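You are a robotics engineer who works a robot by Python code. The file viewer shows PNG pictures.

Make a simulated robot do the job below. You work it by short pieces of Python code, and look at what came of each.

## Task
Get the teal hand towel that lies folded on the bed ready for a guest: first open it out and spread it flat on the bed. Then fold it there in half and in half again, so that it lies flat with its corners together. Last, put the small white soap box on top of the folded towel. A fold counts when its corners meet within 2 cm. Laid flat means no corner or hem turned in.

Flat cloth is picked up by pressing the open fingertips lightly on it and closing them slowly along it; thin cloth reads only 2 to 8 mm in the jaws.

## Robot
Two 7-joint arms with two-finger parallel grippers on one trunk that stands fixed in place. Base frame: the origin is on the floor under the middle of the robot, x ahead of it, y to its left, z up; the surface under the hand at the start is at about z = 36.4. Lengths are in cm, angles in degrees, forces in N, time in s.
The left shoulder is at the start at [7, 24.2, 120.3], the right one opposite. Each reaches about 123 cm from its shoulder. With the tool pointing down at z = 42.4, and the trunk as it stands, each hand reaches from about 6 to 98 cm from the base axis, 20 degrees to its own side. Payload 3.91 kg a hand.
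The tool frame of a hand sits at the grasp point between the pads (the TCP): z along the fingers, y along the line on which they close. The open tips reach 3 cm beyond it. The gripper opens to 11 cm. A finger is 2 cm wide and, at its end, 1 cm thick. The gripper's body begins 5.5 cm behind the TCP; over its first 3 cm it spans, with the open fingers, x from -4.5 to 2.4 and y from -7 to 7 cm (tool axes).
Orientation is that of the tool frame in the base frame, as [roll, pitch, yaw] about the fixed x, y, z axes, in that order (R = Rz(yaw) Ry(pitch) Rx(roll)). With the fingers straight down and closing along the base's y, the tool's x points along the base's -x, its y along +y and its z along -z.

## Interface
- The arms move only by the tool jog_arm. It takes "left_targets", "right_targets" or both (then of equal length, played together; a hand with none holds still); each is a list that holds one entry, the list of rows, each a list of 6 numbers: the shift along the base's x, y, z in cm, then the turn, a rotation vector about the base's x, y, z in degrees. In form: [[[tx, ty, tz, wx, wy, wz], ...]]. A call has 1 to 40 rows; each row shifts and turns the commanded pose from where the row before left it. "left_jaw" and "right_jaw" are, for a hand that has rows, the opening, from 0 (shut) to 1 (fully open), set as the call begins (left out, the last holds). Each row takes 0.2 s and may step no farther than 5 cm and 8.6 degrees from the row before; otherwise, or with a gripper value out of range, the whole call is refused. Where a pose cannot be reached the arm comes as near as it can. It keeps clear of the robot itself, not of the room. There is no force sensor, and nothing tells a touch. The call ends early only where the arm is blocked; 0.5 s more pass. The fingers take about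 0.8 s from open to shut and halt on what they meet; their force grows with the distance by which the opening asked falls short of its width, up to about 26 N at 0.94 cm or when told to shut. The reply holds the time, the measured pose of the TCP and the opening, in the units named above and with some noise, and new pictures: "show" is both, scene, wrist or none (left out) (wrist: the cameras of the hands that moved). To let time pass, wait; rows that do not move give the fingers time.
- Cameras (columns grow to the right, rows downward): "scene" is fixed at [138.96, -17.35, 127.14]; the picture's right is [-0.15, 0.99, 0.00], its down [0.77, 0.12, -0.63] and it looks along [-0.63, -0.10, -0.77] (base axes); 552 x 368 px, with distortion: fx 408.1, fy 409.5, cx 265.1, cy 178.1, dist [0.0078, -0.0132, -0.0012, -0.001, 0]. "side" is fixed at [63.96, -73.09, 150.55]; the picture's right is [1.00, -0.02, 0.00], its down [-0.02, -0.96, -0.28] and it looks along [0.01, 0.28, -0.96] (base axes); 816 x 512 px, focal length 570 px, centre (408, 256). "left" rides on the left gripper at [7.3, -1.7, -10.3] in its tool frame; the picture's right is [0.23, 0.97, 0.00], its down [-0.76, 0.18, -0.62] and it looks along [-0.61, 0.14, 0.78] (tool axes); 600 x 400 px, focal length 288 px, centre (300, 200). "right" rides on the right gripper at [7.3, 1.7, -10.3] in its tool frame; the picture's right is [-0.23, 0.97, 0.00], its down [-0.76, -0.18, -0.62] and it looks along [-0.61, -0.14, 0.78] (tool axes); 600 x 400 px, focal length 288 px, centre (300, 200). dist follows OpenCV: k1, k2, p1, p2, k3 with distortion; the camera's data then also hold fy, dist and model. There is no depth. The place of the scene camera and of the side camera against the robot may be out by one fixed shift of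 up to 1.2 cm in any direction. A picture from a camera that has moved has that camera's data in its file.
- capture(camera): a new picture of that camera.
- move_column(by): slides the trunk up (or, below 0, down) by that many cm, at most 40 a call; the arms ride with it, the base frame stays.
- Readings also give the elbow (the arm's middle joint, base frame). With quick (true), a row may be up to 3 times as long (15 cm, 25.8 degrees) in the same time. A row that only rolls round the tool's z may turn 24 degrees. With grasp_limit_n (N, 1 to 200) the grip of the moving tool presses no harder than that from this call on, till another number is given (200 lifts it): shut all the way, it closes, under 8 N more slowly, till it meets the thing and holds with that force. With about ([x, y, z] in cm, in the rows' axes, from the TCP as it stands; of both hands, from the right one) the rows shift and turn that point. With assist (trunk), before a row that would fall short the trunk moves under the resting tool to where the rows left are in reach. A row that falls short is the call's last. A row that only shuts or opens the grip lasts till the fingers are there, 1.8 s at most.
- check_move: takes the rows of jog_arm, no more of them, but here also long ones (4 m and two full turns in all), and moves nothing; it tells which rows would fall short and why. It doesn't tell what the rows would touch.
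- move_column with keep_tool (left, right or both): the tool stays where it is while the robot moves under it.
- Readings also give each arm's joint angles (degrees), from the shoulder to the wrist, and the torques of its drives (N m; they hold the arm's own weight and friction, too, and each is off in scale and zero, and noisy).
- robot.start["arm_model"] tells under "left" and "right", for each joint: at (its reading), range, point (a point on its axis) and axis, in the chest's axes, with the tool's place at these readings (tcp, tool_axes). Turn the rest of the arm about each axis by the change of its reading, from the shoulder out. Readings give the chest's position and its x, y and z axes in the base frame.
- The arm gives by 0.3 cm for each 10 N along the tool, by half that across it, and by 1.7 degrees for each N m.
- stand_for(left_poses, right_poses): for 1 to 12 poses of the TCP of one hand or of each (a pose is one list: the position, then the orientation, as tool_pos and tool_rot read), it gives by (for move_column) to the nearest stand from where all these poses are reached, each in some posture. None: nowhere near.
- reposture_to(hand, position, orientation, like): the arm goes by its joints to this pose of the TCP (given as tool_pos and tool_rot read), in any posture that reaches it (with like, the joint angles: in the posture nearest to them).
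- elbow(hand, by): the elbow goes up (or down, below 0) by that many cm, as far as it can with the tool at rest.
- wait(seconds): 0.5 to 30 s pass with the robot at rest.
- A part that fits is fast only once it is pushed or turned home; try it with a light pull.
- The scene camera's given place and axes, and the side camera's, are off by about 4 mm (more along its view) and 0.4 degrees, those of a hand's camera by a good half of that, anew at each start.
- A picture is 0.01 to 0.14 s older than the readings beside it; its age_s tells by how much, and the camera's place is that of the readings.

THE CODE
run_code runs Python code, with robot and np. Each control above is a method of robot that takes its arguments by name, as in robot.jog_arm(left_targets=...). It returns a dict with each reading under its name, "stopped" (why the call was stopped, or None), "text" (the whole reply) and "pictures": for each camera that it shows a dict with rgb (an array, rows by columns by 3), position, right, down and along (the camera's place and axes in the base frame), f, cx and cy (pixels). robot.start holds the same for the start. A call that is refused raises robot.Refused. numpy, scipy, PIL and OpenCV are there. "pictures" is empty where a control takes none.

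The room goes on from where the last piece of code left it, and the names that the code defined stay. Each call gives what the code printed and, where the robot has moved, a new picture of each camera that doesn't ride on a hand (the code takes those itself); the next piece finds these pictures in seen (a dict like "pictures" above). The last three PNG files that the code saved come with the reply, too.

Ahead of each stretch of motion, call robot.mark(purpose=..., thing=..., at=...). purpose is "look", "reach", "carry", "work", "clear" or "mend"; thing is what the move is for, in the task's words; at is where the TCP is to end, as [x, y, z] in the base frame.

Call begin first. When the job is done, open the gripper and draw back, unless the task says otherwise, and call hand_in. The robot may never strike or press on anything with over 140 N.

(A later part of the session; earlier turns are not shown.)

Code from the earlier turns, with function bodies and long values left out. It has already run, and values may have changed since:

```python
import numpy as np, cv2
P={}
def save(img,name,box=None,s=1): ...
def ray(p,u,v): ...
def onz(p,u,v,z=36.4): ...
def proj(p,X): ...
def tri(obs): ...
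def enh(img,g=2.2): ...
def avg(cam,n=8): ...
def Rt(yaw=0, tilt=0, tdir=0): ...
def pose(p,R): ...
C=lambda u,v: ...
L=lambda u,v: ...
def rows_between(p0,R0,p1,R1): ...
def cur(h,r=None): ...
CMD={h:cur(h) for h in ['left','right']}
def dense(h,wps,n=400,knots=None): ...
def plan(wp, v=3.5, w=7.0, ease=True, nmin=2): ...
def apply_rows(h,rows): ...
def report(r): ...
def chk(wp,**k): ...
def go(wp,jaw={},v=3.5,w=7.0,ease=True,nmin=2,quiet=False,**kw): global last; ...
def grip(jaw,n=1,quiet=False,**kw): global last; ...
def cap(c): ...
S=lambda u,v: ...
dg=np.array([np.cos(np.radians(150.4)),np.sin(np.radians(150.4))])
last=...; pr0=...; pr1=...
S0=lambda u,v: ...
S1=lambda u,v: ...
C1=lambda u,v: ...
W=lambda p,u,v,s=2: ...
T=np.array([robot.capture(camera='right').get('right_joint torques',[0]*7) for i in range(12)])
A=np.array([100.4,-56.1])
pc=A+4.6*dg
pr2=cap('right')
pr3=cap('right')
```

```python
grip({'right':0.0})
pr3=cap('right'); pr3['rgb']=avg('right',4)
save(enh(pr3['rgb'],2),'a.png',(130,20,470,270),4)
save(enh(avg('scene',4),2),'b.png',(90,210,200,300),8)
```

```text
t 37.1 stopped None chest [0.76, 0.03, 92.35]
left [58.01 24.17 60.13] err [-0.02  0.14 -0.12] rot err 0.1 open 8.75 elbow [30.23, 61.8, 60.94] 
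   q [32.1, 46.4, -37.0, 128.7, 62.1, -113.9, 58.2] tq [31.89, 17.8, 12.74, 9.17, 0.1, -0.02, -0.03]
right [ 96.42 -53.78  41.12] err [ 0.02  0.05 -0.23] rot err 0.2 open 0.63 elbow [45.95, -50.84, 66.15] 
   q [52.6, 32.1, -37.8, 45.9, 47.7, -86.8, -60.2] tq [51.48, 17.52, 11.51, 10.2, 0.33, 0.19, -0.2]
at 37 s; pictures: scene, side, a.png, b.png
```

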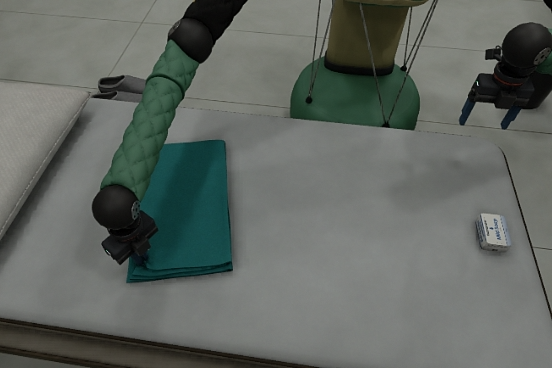

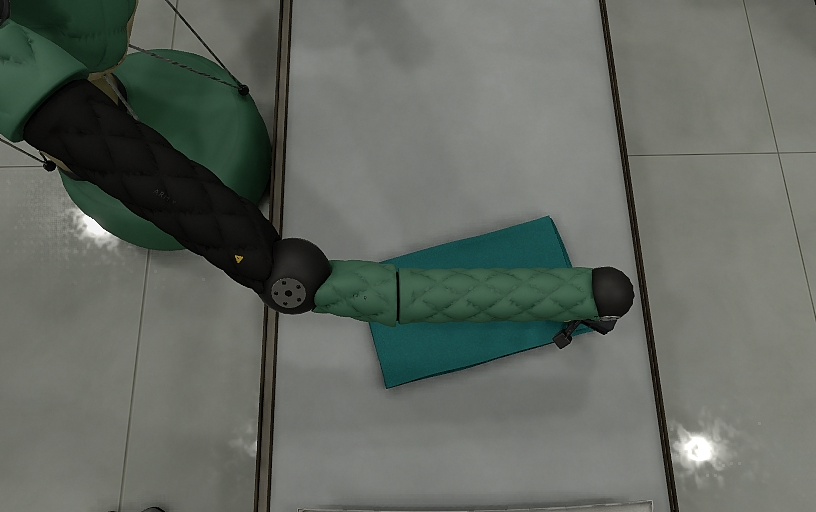

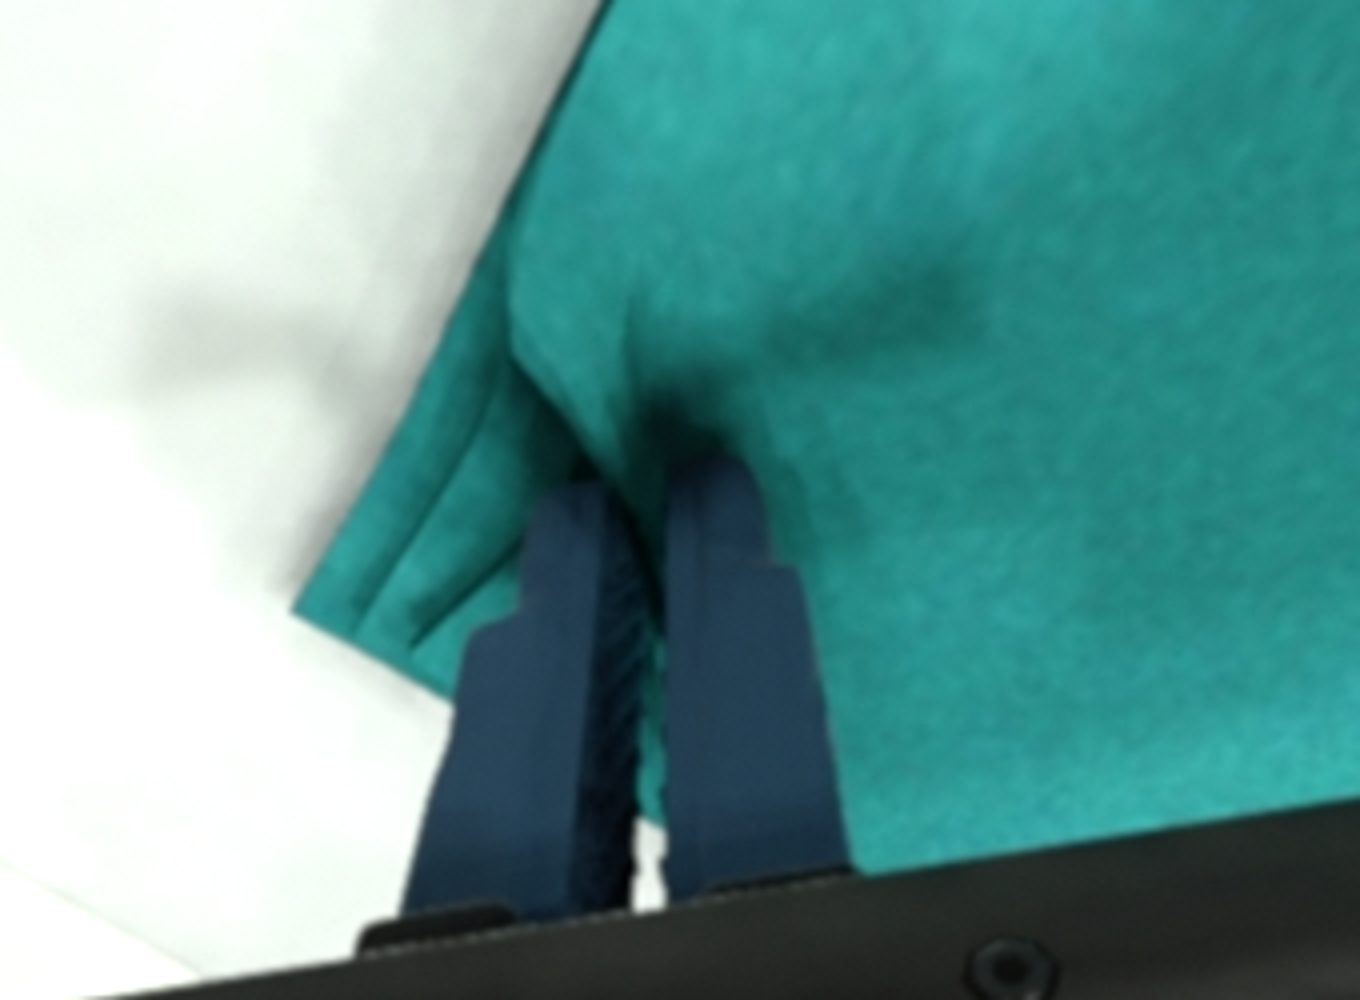

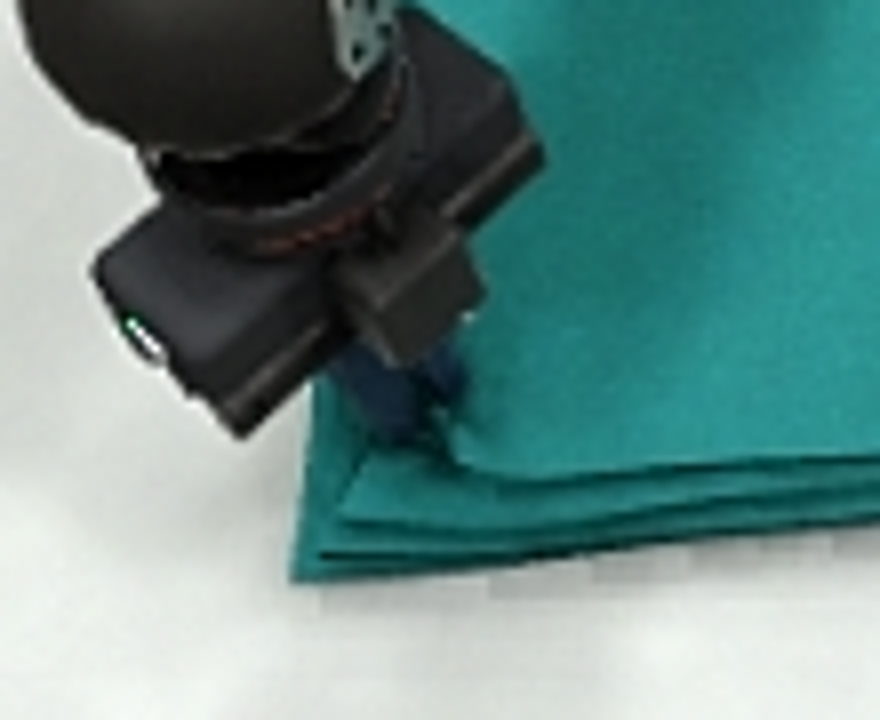

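```python
grip({'right':0.0},grasp_limit_n=200)
robot.mark(purpose='work',thing='teal hand towel',at=[92,-51,53])
go({'right':[([pc[0]-.5,pc[1]+.3,45],),([92,-51,53],)]},v=2.5)
pr3=cap('right'); pr3['rgb']=avg('right',4)
save(enh(pr3['rgb'],2),'a.png',None,2)
save(enh(avg('scene',4),2),'b.png',(70,150,260,300),6)
```

```text
t 37.6 stopped None chest [0.76, 0.03, 92.35]
left [58.01 24.18 60.13] err [-0.02  0.15 -0.12] rot err 0.1 open 8.75 elbow [30.23, 61.8, 60.94] 
   q [32.1, 46.4, -37.0, 128.7, 62.1, -113.9, 58.2] tq [31.59, 18.2, 13.13, 8.75, 0.06, -0.1, -0.13]
right [ 96.37 -53.82  41.14] err [-0.03  0.01 -0.21] rot err 0.2 open 0.48 elbow [45.68, -51.05, 65.99] 
   q [52.3, 32.3, -37.6, 46.4, 47.8, -86.6, -60.1] tq [52.29, 17.17, 12.84, 9.81, 0.31, 0.12, -0.11]
t 39.8 stopped None chest [0.75, 0.0, 92.34]
left [58.02 24.16 60.12] err [-0.01  0.13 -0.13] rot err 0.2 open 8.75 elbow [30.23, 61.8, 60.94] 
   q [32.1, 46.3, -37.1, 128.6, 62.1, -113.9, 58.1] tq [32.71, 18.26, 12.68, 8.68, 0.0, 0.04, 0.01]
right [ 91.99 -50.85  52.81] err [-0.01  0.15 -0.19] rot err 0.2 open 0.48 elbow [41.96, -56.19, 66.24] 
   q [49.3, 38.8, -34.3, 67.6, 50.7, -99.2, -50.6] tq [49.18, 18.05, 16.36, 9.61, 0.48, 0.13, -0.25]
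at 40 s; pictures: scene, side, a.png, b.png
```

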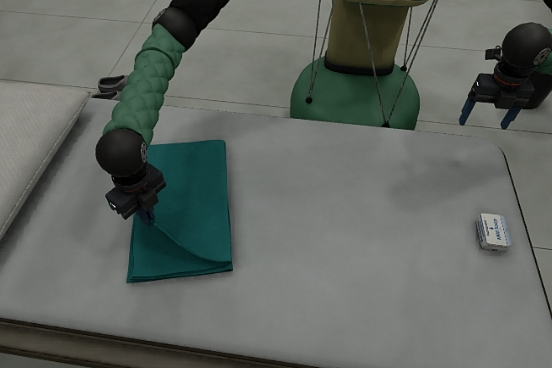

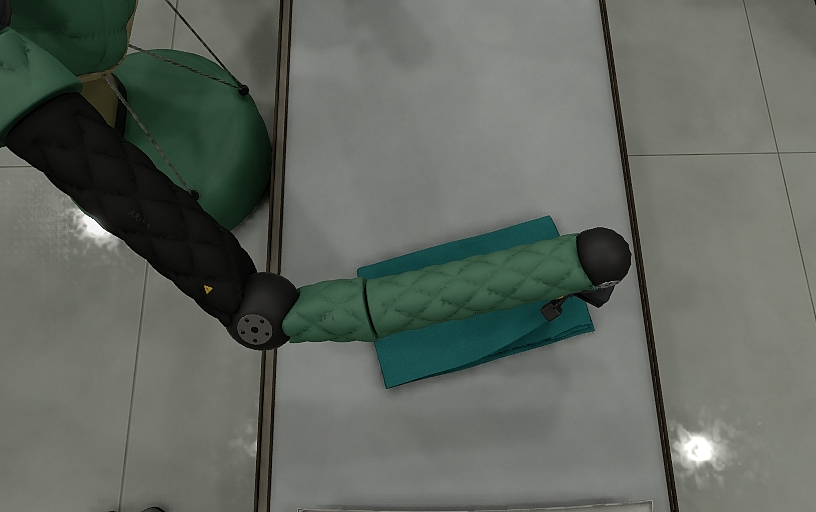

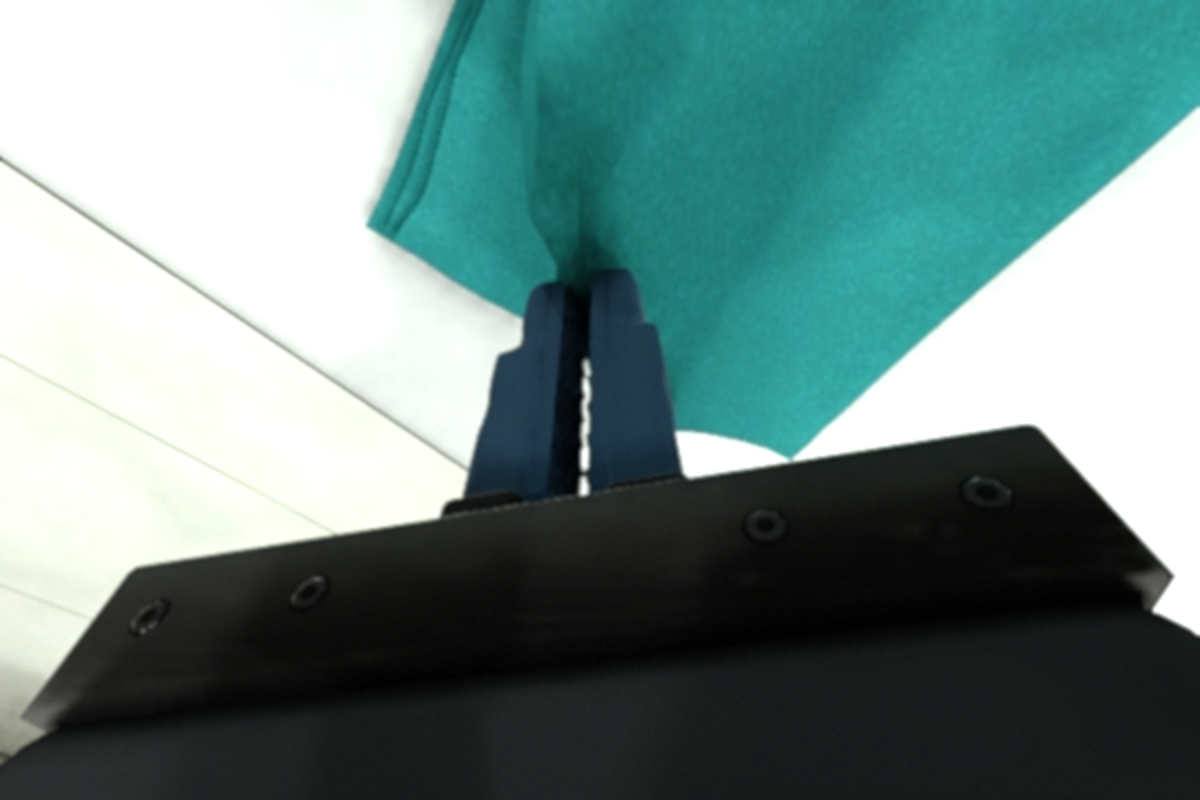

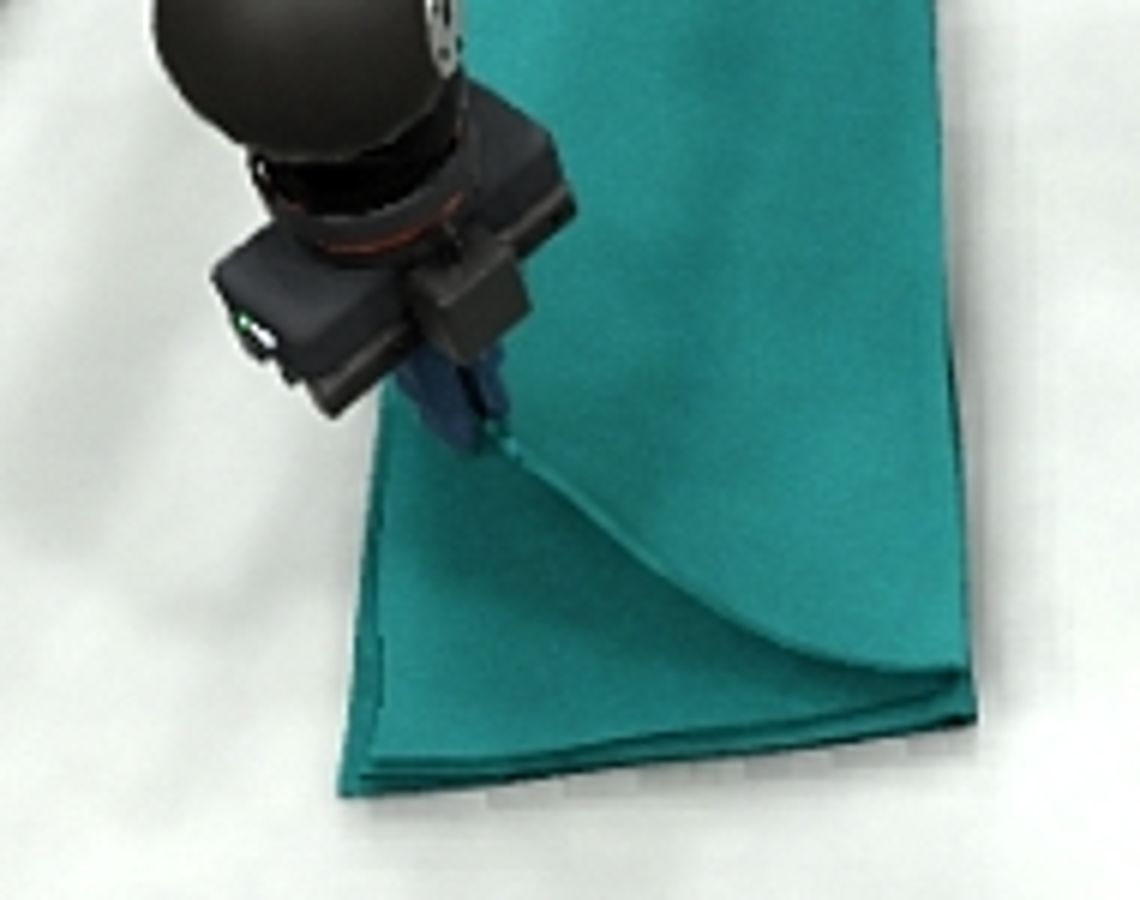

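```python
wp={'right':[([83,-47,65],Rt(50)),([74,-44,76],Rt(35,10,0))]}
if chk(wp):
    robot.mark(purpose='work',thing='teal hand towel',at=[68,-22,136])
    r=go(wp,v=3.2)
    if r['right_opening']>0.2:
        last=robot.move_column(by=36,keep_tool='left')
        for h in CMD: CMD[h]=(cur(h,last)[0],CMD[h][1])
        report(last)
        chk({'right':[([68,-22,136],Rt(-45,10,0))]})
        chk({'right':[([68,-22,136],Rt(-45,25,0))]})
        save(enh(cap('right')['rgb'],2),'a.png',None,1.5)
```

```text
11 rows: every row is in reach
t 42.6 stopped None chest [0.74, -0.21, 92.36]
left [58.02 24.15 60.15] err [-0.01  0.12 -0.1 ] rot err 0.2 open 8.75 elbow [30.23, 61.8, 60.94] 
   q [32.1, 46.3, -37.1, 128.5, 62.0, -113.9, 58.0] tq [31.22, 18.45, 12.41, 8.67, -0.15, 0.1, -0.04]
right [ 73.96 -44.    75.8 ] err [-0.04  0.   -0.2 ] rot err 0.3 open 0.47 elbow [30.89, -70.46, 78.36] 
   q [53.6, 61.5, -40.5, 109.7, 72.6, -102.6, 1.7] tq [35.47, 19.86, 20.56, 1.48, 0.36, 0.32, -0.24]
t 48.4 stopped None chest [0.98, -0.22, 128.29]
left [58.01 24.14 60.06] err [0. 0. 0.] rot err 0.2 open 8.75 elbow [21.49, 57.88, 88.05] 
   q [16.5, 41.3, -49.5, 103.6, 38.9, -83.1, 45.8] tq [27.64, 19.24, 11.25, 14.37, 0.12, -0.05, 0.03]
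right [ 74.01 -44.19 111.63] err [0. 0. 0.] rot err 0.3 open 0.47 elbow [30.67, -70.37, 113.93] 
   q [53.1, 61.7, -40.0, 110.1, 72.4, -102.3, 2.2] tq [37.19, 20.69, 21.33, 1.51, 0.27, 0.15, -0.17]
14 rows: every row is in reach
14 rows: every row is in reach
at 48 s; pictures: scene, side, a.png
```

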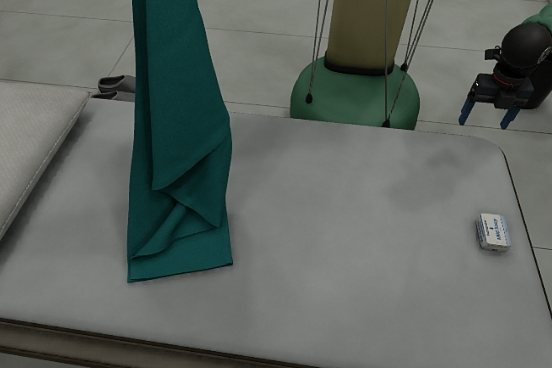

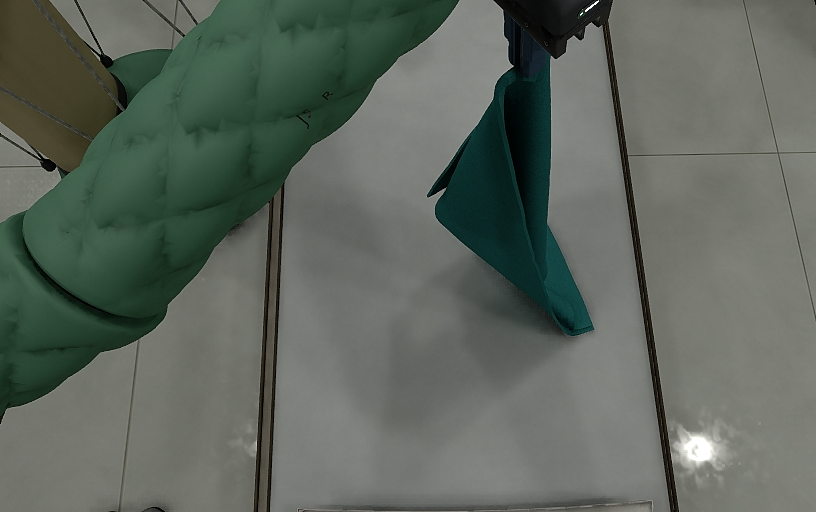

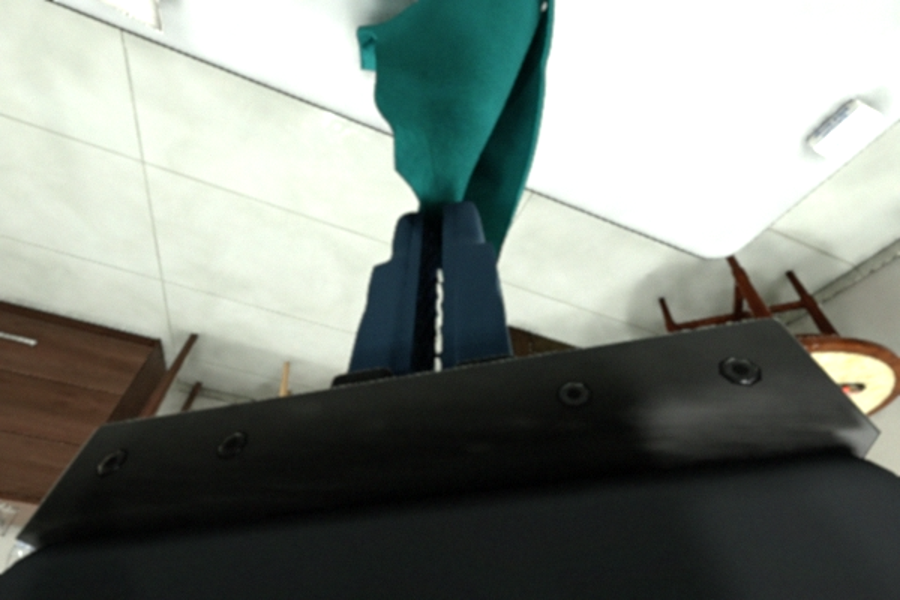

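```python
wp={'right':[([75,-36,128],Rt(-5,15,0)),([70,-22,137],Rt(-45,15,0))]}
if chk(wp):
    r=go(wp,v=2.5,w=6)
    last=robot.wait(seconds=1.5)
    a=cap('scene');b=cap('side')
    save(enh(a['rgb'],2),'a.png',(130,0,400,280),4)
    save(enh(cap('right')['rgb'],2),'b.png',None,1.5)
    save(enh(cap('left')['rgb'],2),'c.png',None,1.5)
```

```text
14 rows: every row is in reach
t 53.3 stopped None chest [0.9, 0.07, 128.18]
left [58.05 24.17 60.14] err [0.04 0.03 0.08] rot err 0.2 open 8.75 elbow [21.28, 57.85, 87.99] 
   q [16.6, 41.4, -49.5, 103.9, 39.0, -83.2, 45.9] tq [27.05, 18.17, 11.51, 14.03, 0.07, -0.1, -0.03]
right [ 69.82 -21.89 137.33] err [-0.18  0.11  0.33] rot err 0.1 open 0.44 elbow [43.06, -63.48, 137.63] 
   q [103.2, 50.3, -73.8, 113.5, 94.6, -103.9, 108.6] tq [42.01, -4.05, 19.53, -5.33, -0.17, 0.42, -0.15]
at 56 s; pictures: scene, side, a.png, b.png, c.png
```

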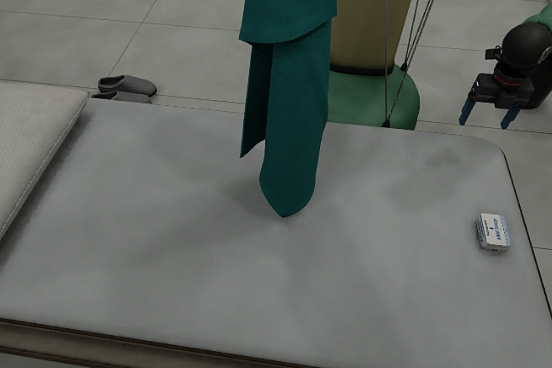

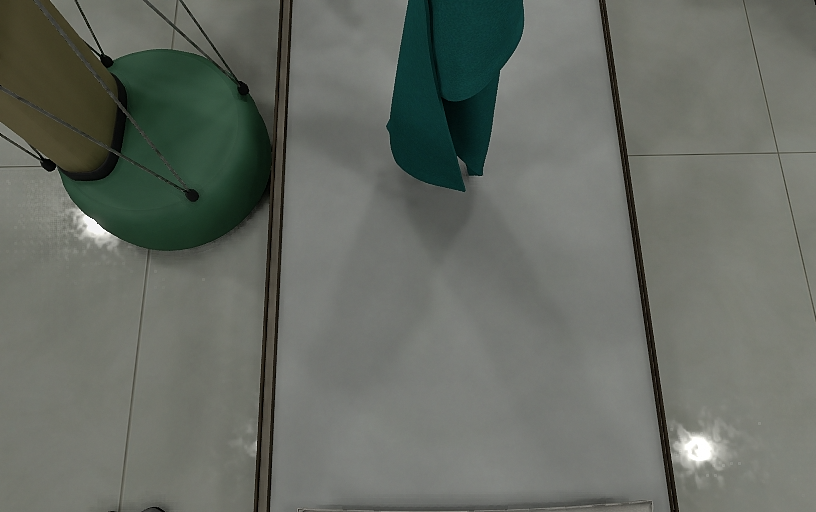

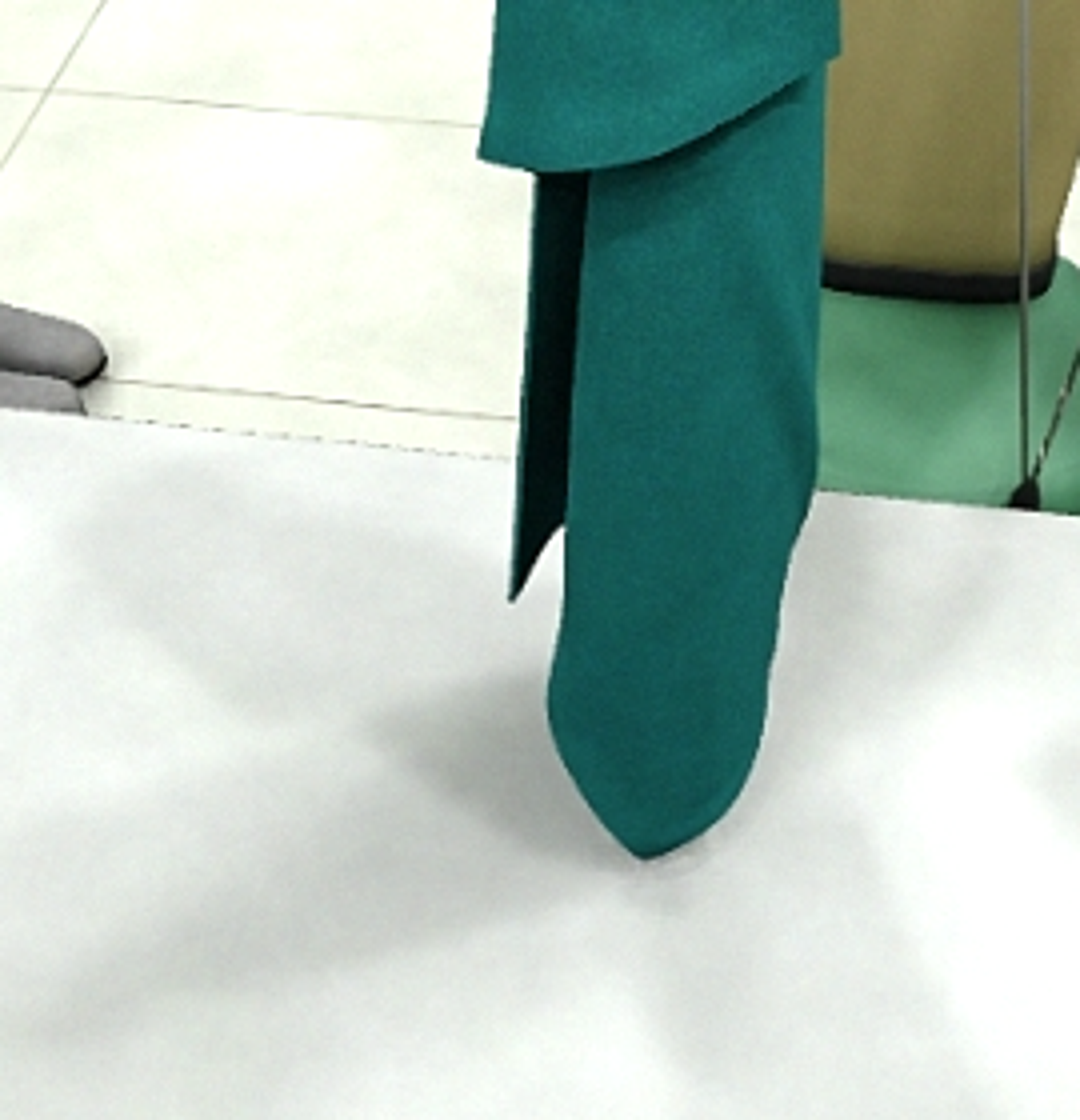

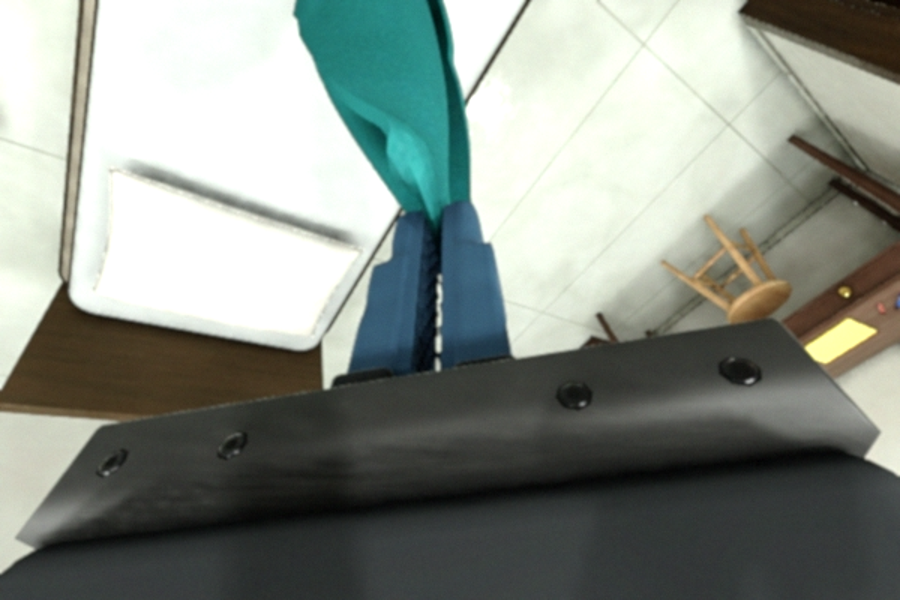

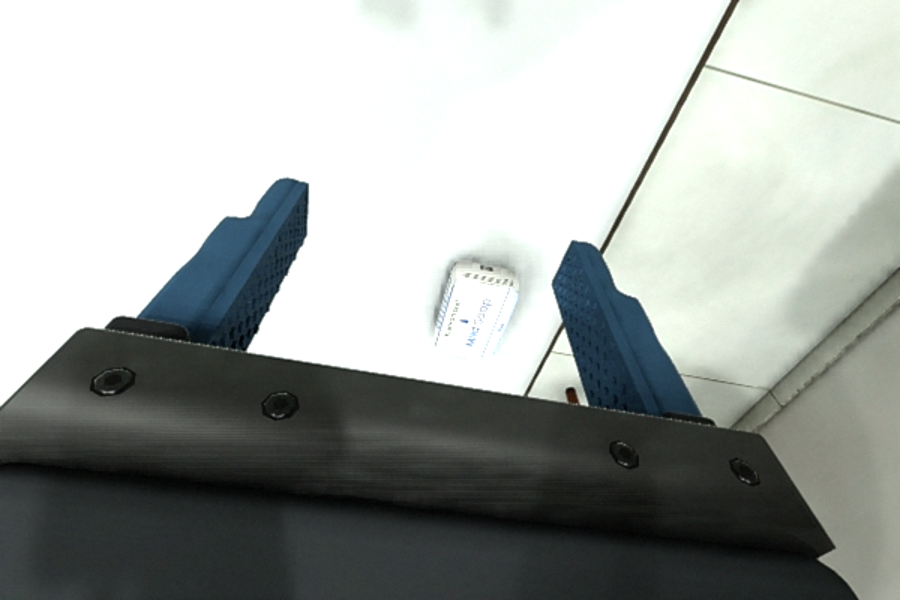

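```python
pa=cap('scene');pb=cap('side')
sc=avg('scene',6);sd=avg('side',6)
save(enh(sc,2.5),'a.png',(220,0,350,230),5)
save(enh(sd,2.5),'b.png',(370,0,540,210),6)
SC=P['scene'];SD=P['side']
for n,a,b in [('D',(241,157),(464,191)),('C',(284,217),(483,175)),('B',(239,40),(443,99))]:
    print(n,tri([(SC,*a),(SD,*b)]))
```

```text
D (array([ 74.91, -32.94,  54.74]), [0.05, 0.05])
C (array([ 80.51, -22.05,  39.19]), [0.77, 0.77])
B (array([ 69.78, -32.35,  83.24]), [0.79, 0.79])
at 60 s; pictures: a.png, b.png
```

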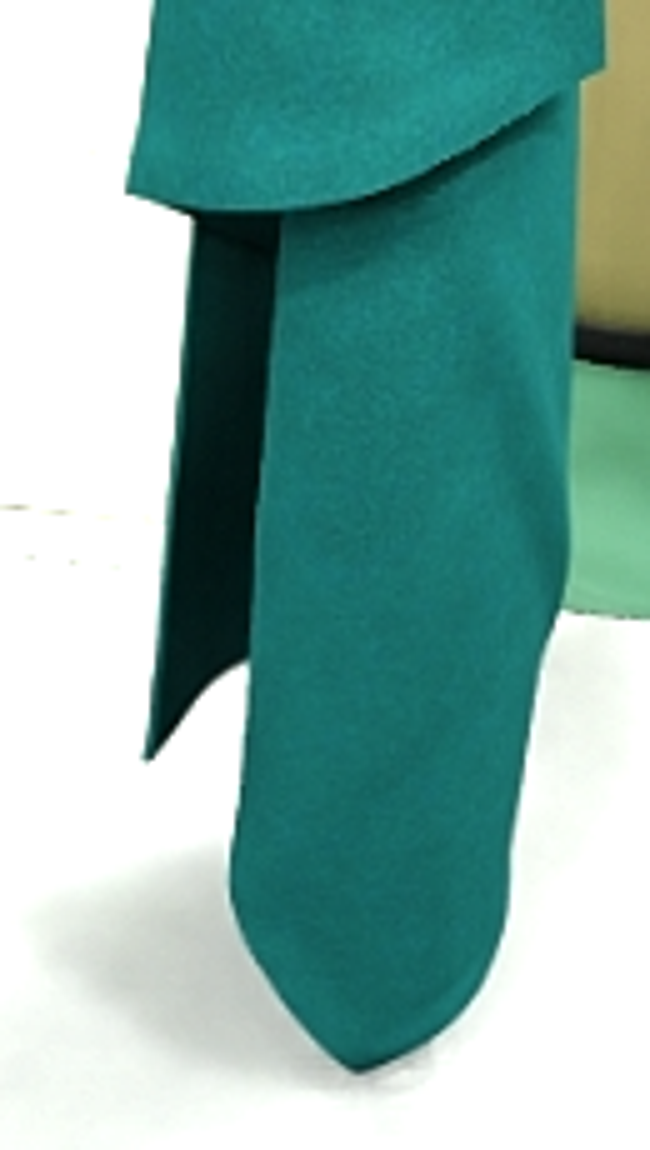

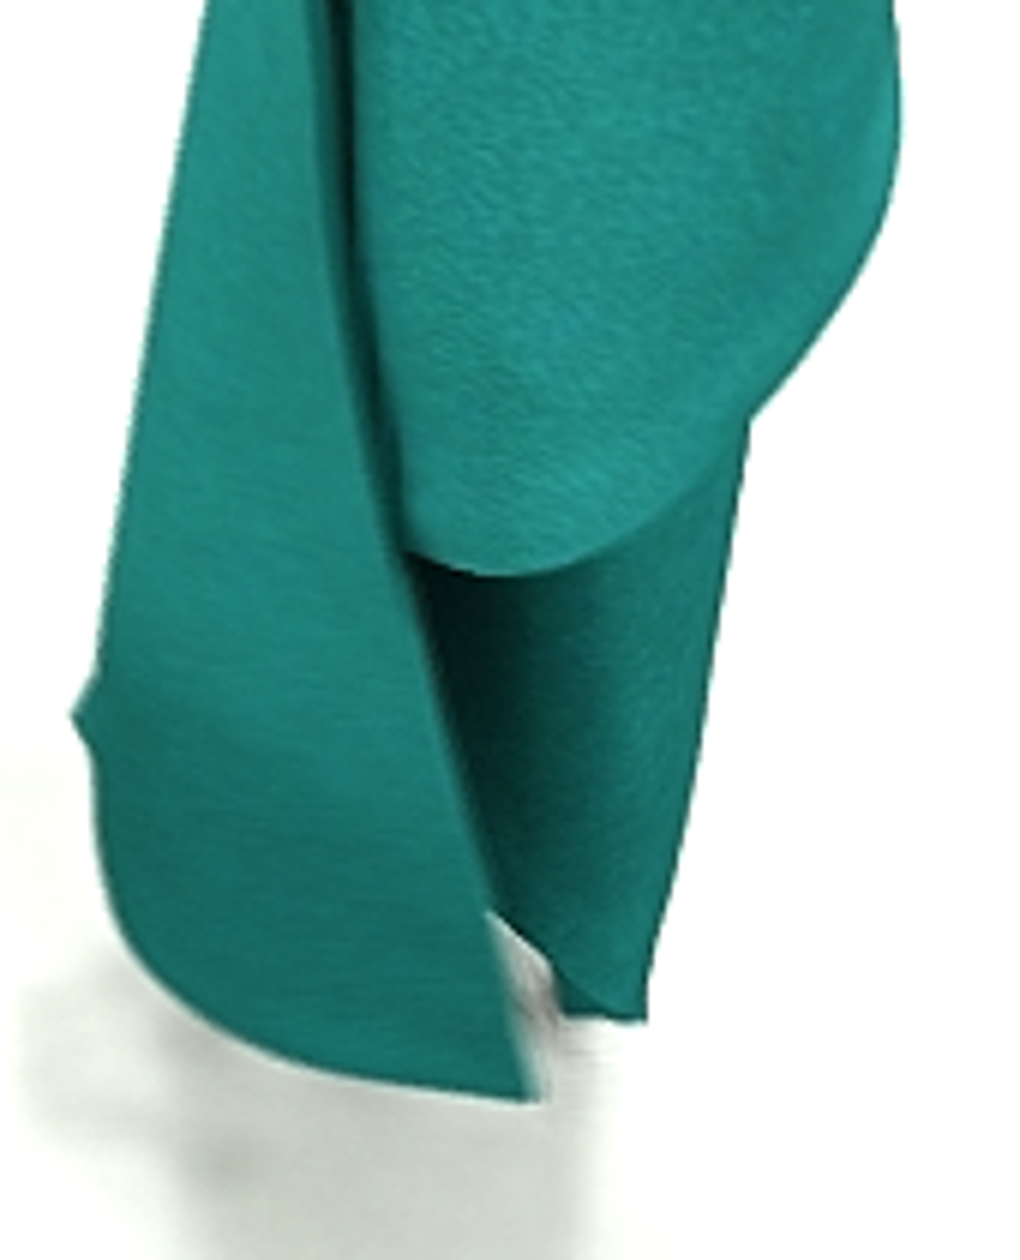

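```python
import time
def mask(img):
    f=img.astype(int); return (f[...,1]-f[...,0]>22)&(f[...,2]-f[...,0]>18)&(np.abs(f[...,1]-f[...,2])<22)
ims=[]
for i in range(8):
    r=robot.capture(camera='side');im=r['pictures']['side']['rgb'];m=mask(im)
    ys,xs=np.nonzero(m[:,350:560]);k=np.argmax(ys+xs*.3);print(r['taken'],xs[k]+350,ys[k])
    ims.append(enh(im,2.5)[90:210,375:515]);time.sleep(.3)
save(np.vstack([np.hstack(ims[:4]),np.hstack(ims[4:])]),'a.png',None,2.5)
print(onz(SC,291.5,214.5),onz(SD,464,169.5),tri([(SC,291.5,214.5),(SD,464,169.5)]),tri([(SC,266,180),(SD,477.5,170)]))
save(enh(cap('right')['rgb'],1.8),'b.png',(150,0,400,220),5)
```

```text
458 182
 457 184
 457 184
 454 182
 452 181
 450 181
 450 181
 450 181
[ 77.01 -19.68  36.4 ] [ 77.21 -20.14  36.4 ] (array([ 77.11, -19.87,  36.3 ]), [0.24, 0.24]) (array([ 78.  , -26.69,  50.73]), [0.26, 0.26])
at 65 s; pictures: a.png, b.png
```

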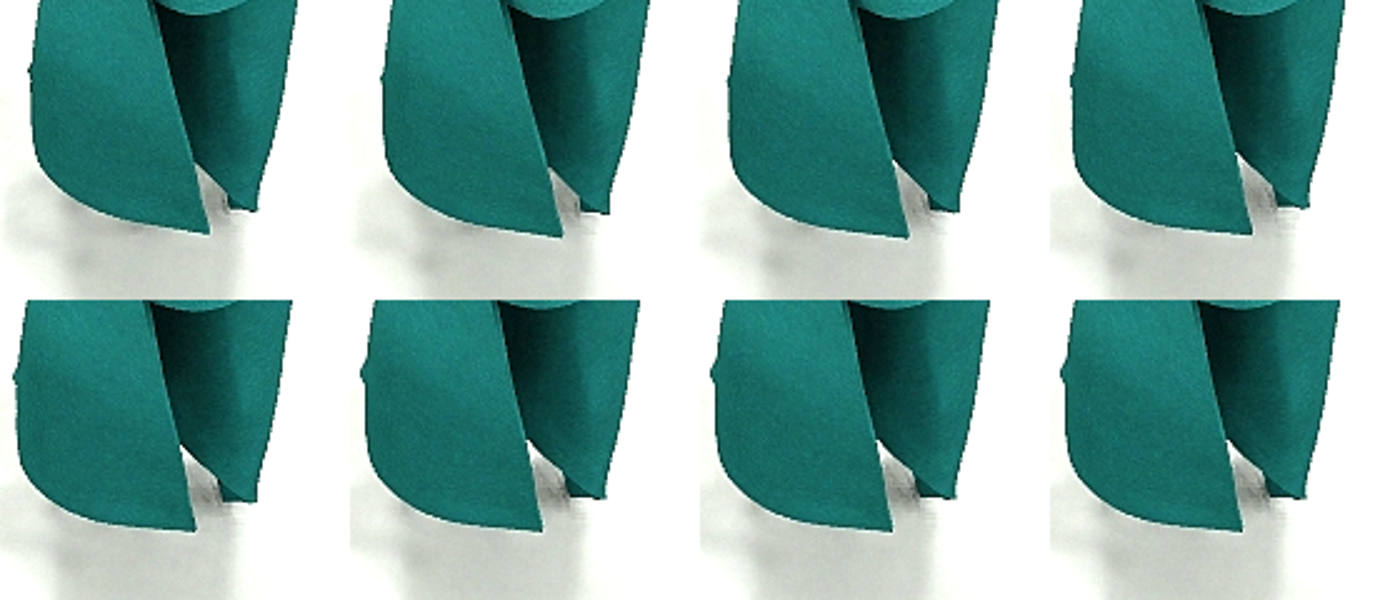

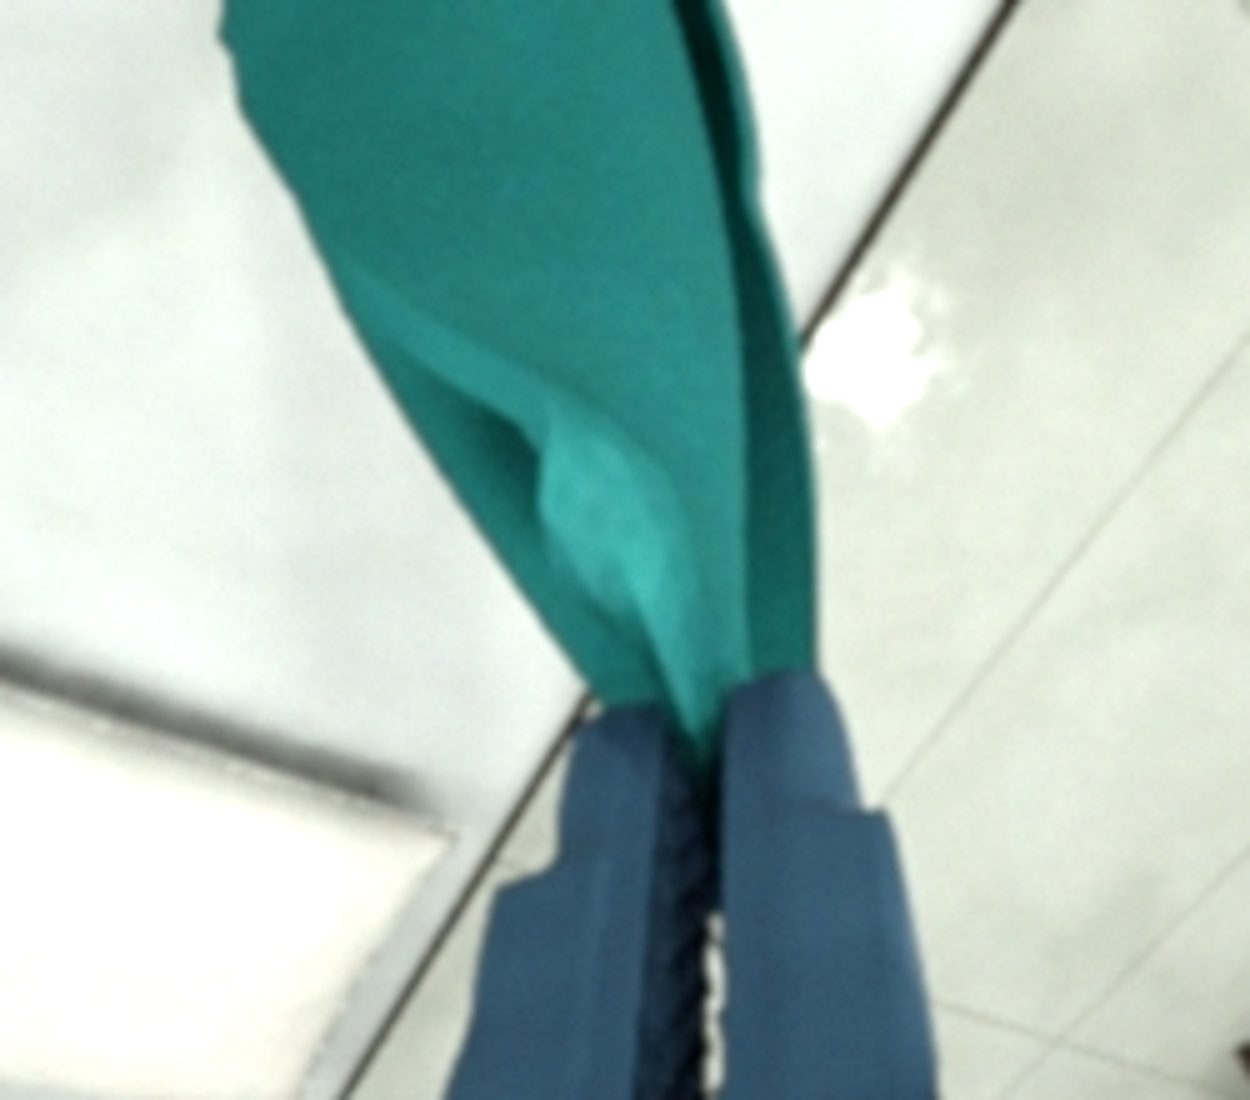

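```python
wp={'right':[([73,-24,141.5],Rt(-65,15,0))]}
def snap():
    a=cap('scene')['rgb'];b=cap('side')['rgb']
    return np.vstack([enh(a,2.2)[0:240,190:390],enh(b,2.2)[0:230,350:550]])
if chk(wp):
    robot.mark(purpose='work',thing='teal hand towel',at=[73,-24,141.5])
    r=go(wp,v=2.0,w=5)
    ims=[]
    for i in range(8):
        ims.append(snap()); last=robot.wait(seconds=0.8); print(last['t'],last['right_opening'])
    save(np.hstack(ims),'a.png',None,1.2)
```

```text
5 rows: every row is in reach
t 66.6 stopped None chest [1.02, -0.07, 128.49]
left [58.06 24.15 60.15] err [0.05 0.01 0.09] rot err 0.2 open 8.75 elbow [21.29, 57.64, 88.6] 
   q [16.5, 41.3, -49.6, 103.7, 38.9, -83.0, 45.9] tq [26.12, 18.92, 11.65, 14.52, -0.11, 0.0, 0.0]
right [ 72.84 -23.87 141.71] err [-0.16  0.13  0.21] rot err 0.3 open 0.44 elbow [42.48, -63.17, 141.16] 
   q [108.6, 49.6, -77.4, 107.2, 96.3, -103.9, 123.4] tq [42.64, -6.89, 20.48, -5.7, -0.05, 0.43, -0.16]
67.5 0.44
68.4 0.44
69.3 0.44
70.3 0.44
71.2 0.44
72.1 0.44
73.0 0.44
73.9 0.44
at 74 s; pictures: scene, side, a.png
```

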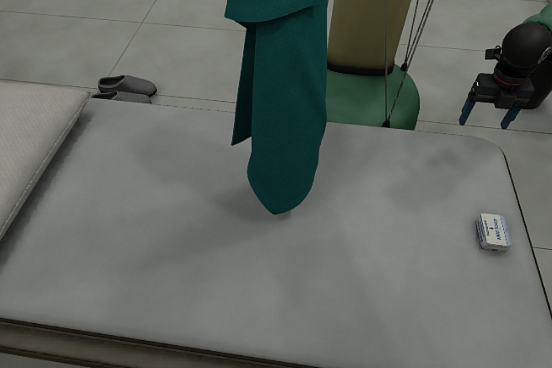

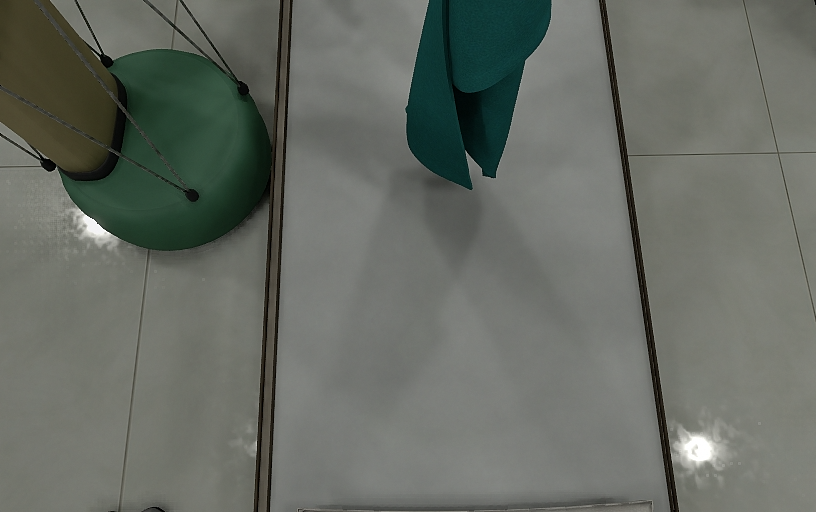

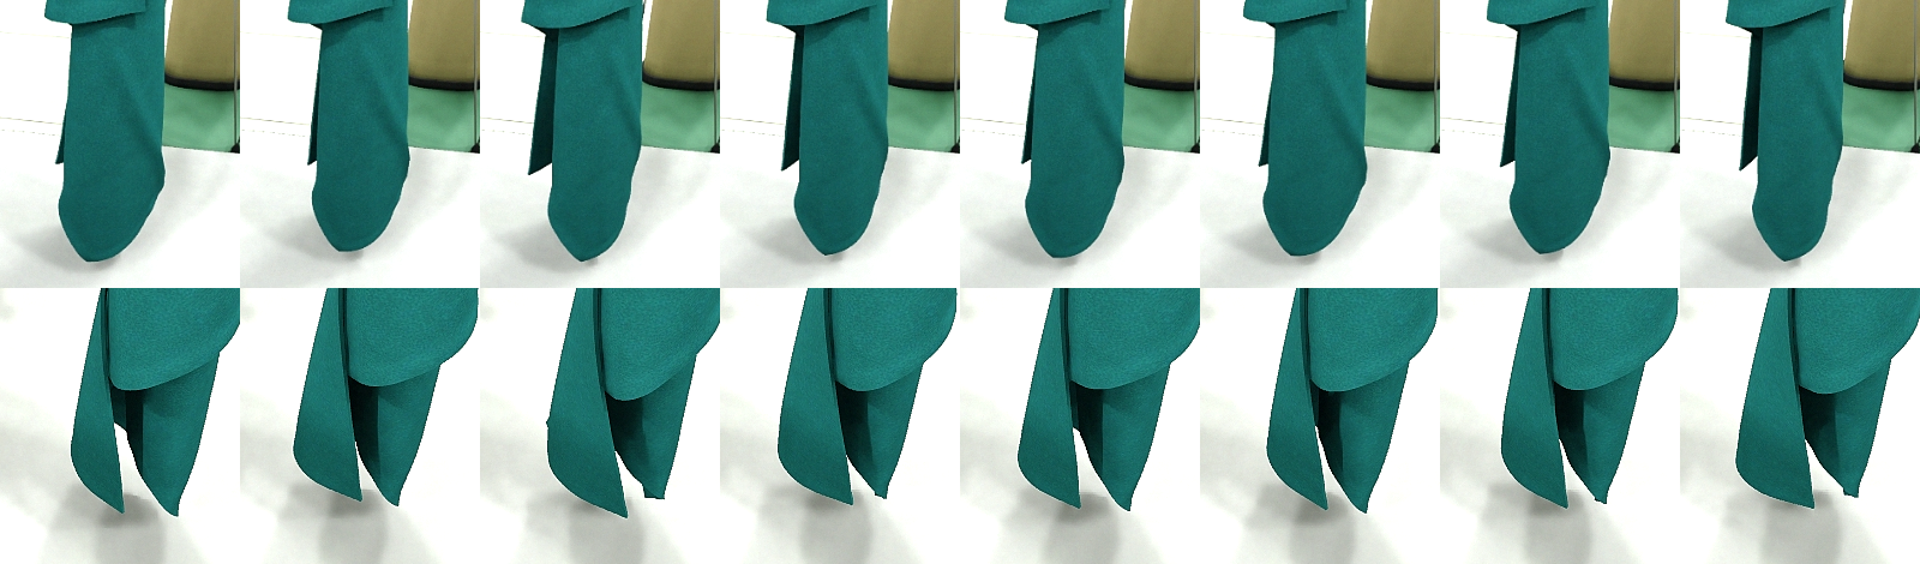

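```python
wp={'right':[([73,-20,134],),([75,-5,118],Rt(-55,15,0)),([78,10,102],Rt(-45,10,0))]}
if chk(wp):
    robot.mark(purpose='work',thing='teal hand towel',at=[78,10,102])
    r=go(wp,v=2.8,w=5)
    last=robot.wait(seconds=1.0)
    sc=avg('scene',3);sd=avg('side',3)
    save(enh(sc,2.2),'a.png',(230,60,450,260),5)
    save(enh(sd,2.2),'b.png',(380,0,580,200),5)
```

```text
18 rows: every row is in reach
t 82.3 stopped None chest [1.16, 0.28, 128.23]
left [57.97 24.24 60.12] err [-0.04  0.1   0.06] rot err 0.2 open 8.75 elbow [21.52, 58.01, 88.24] 
   q [16.5, 41.4, -49.5, 104.1, 38.8, -83.4, 46.1] tq [26.98, 17.38, 11.13, 13.92, -0.04, -0.11, -0.09]
right [ 78.07  10.   102.12] err [0.07 0.   0.12] rot err 0.3 open 0.44 elbow [59.53, -38.21, 125.03] 
   q [86.5, 18.7, -92.8, 96.2, 75.9, -84.1, 123.8] tq [53.81, 0.01, 23.21, 1.15, 0.03, 0.06, -0.19]
at 84 s; pictures: scene, side, a.png, b.png
```

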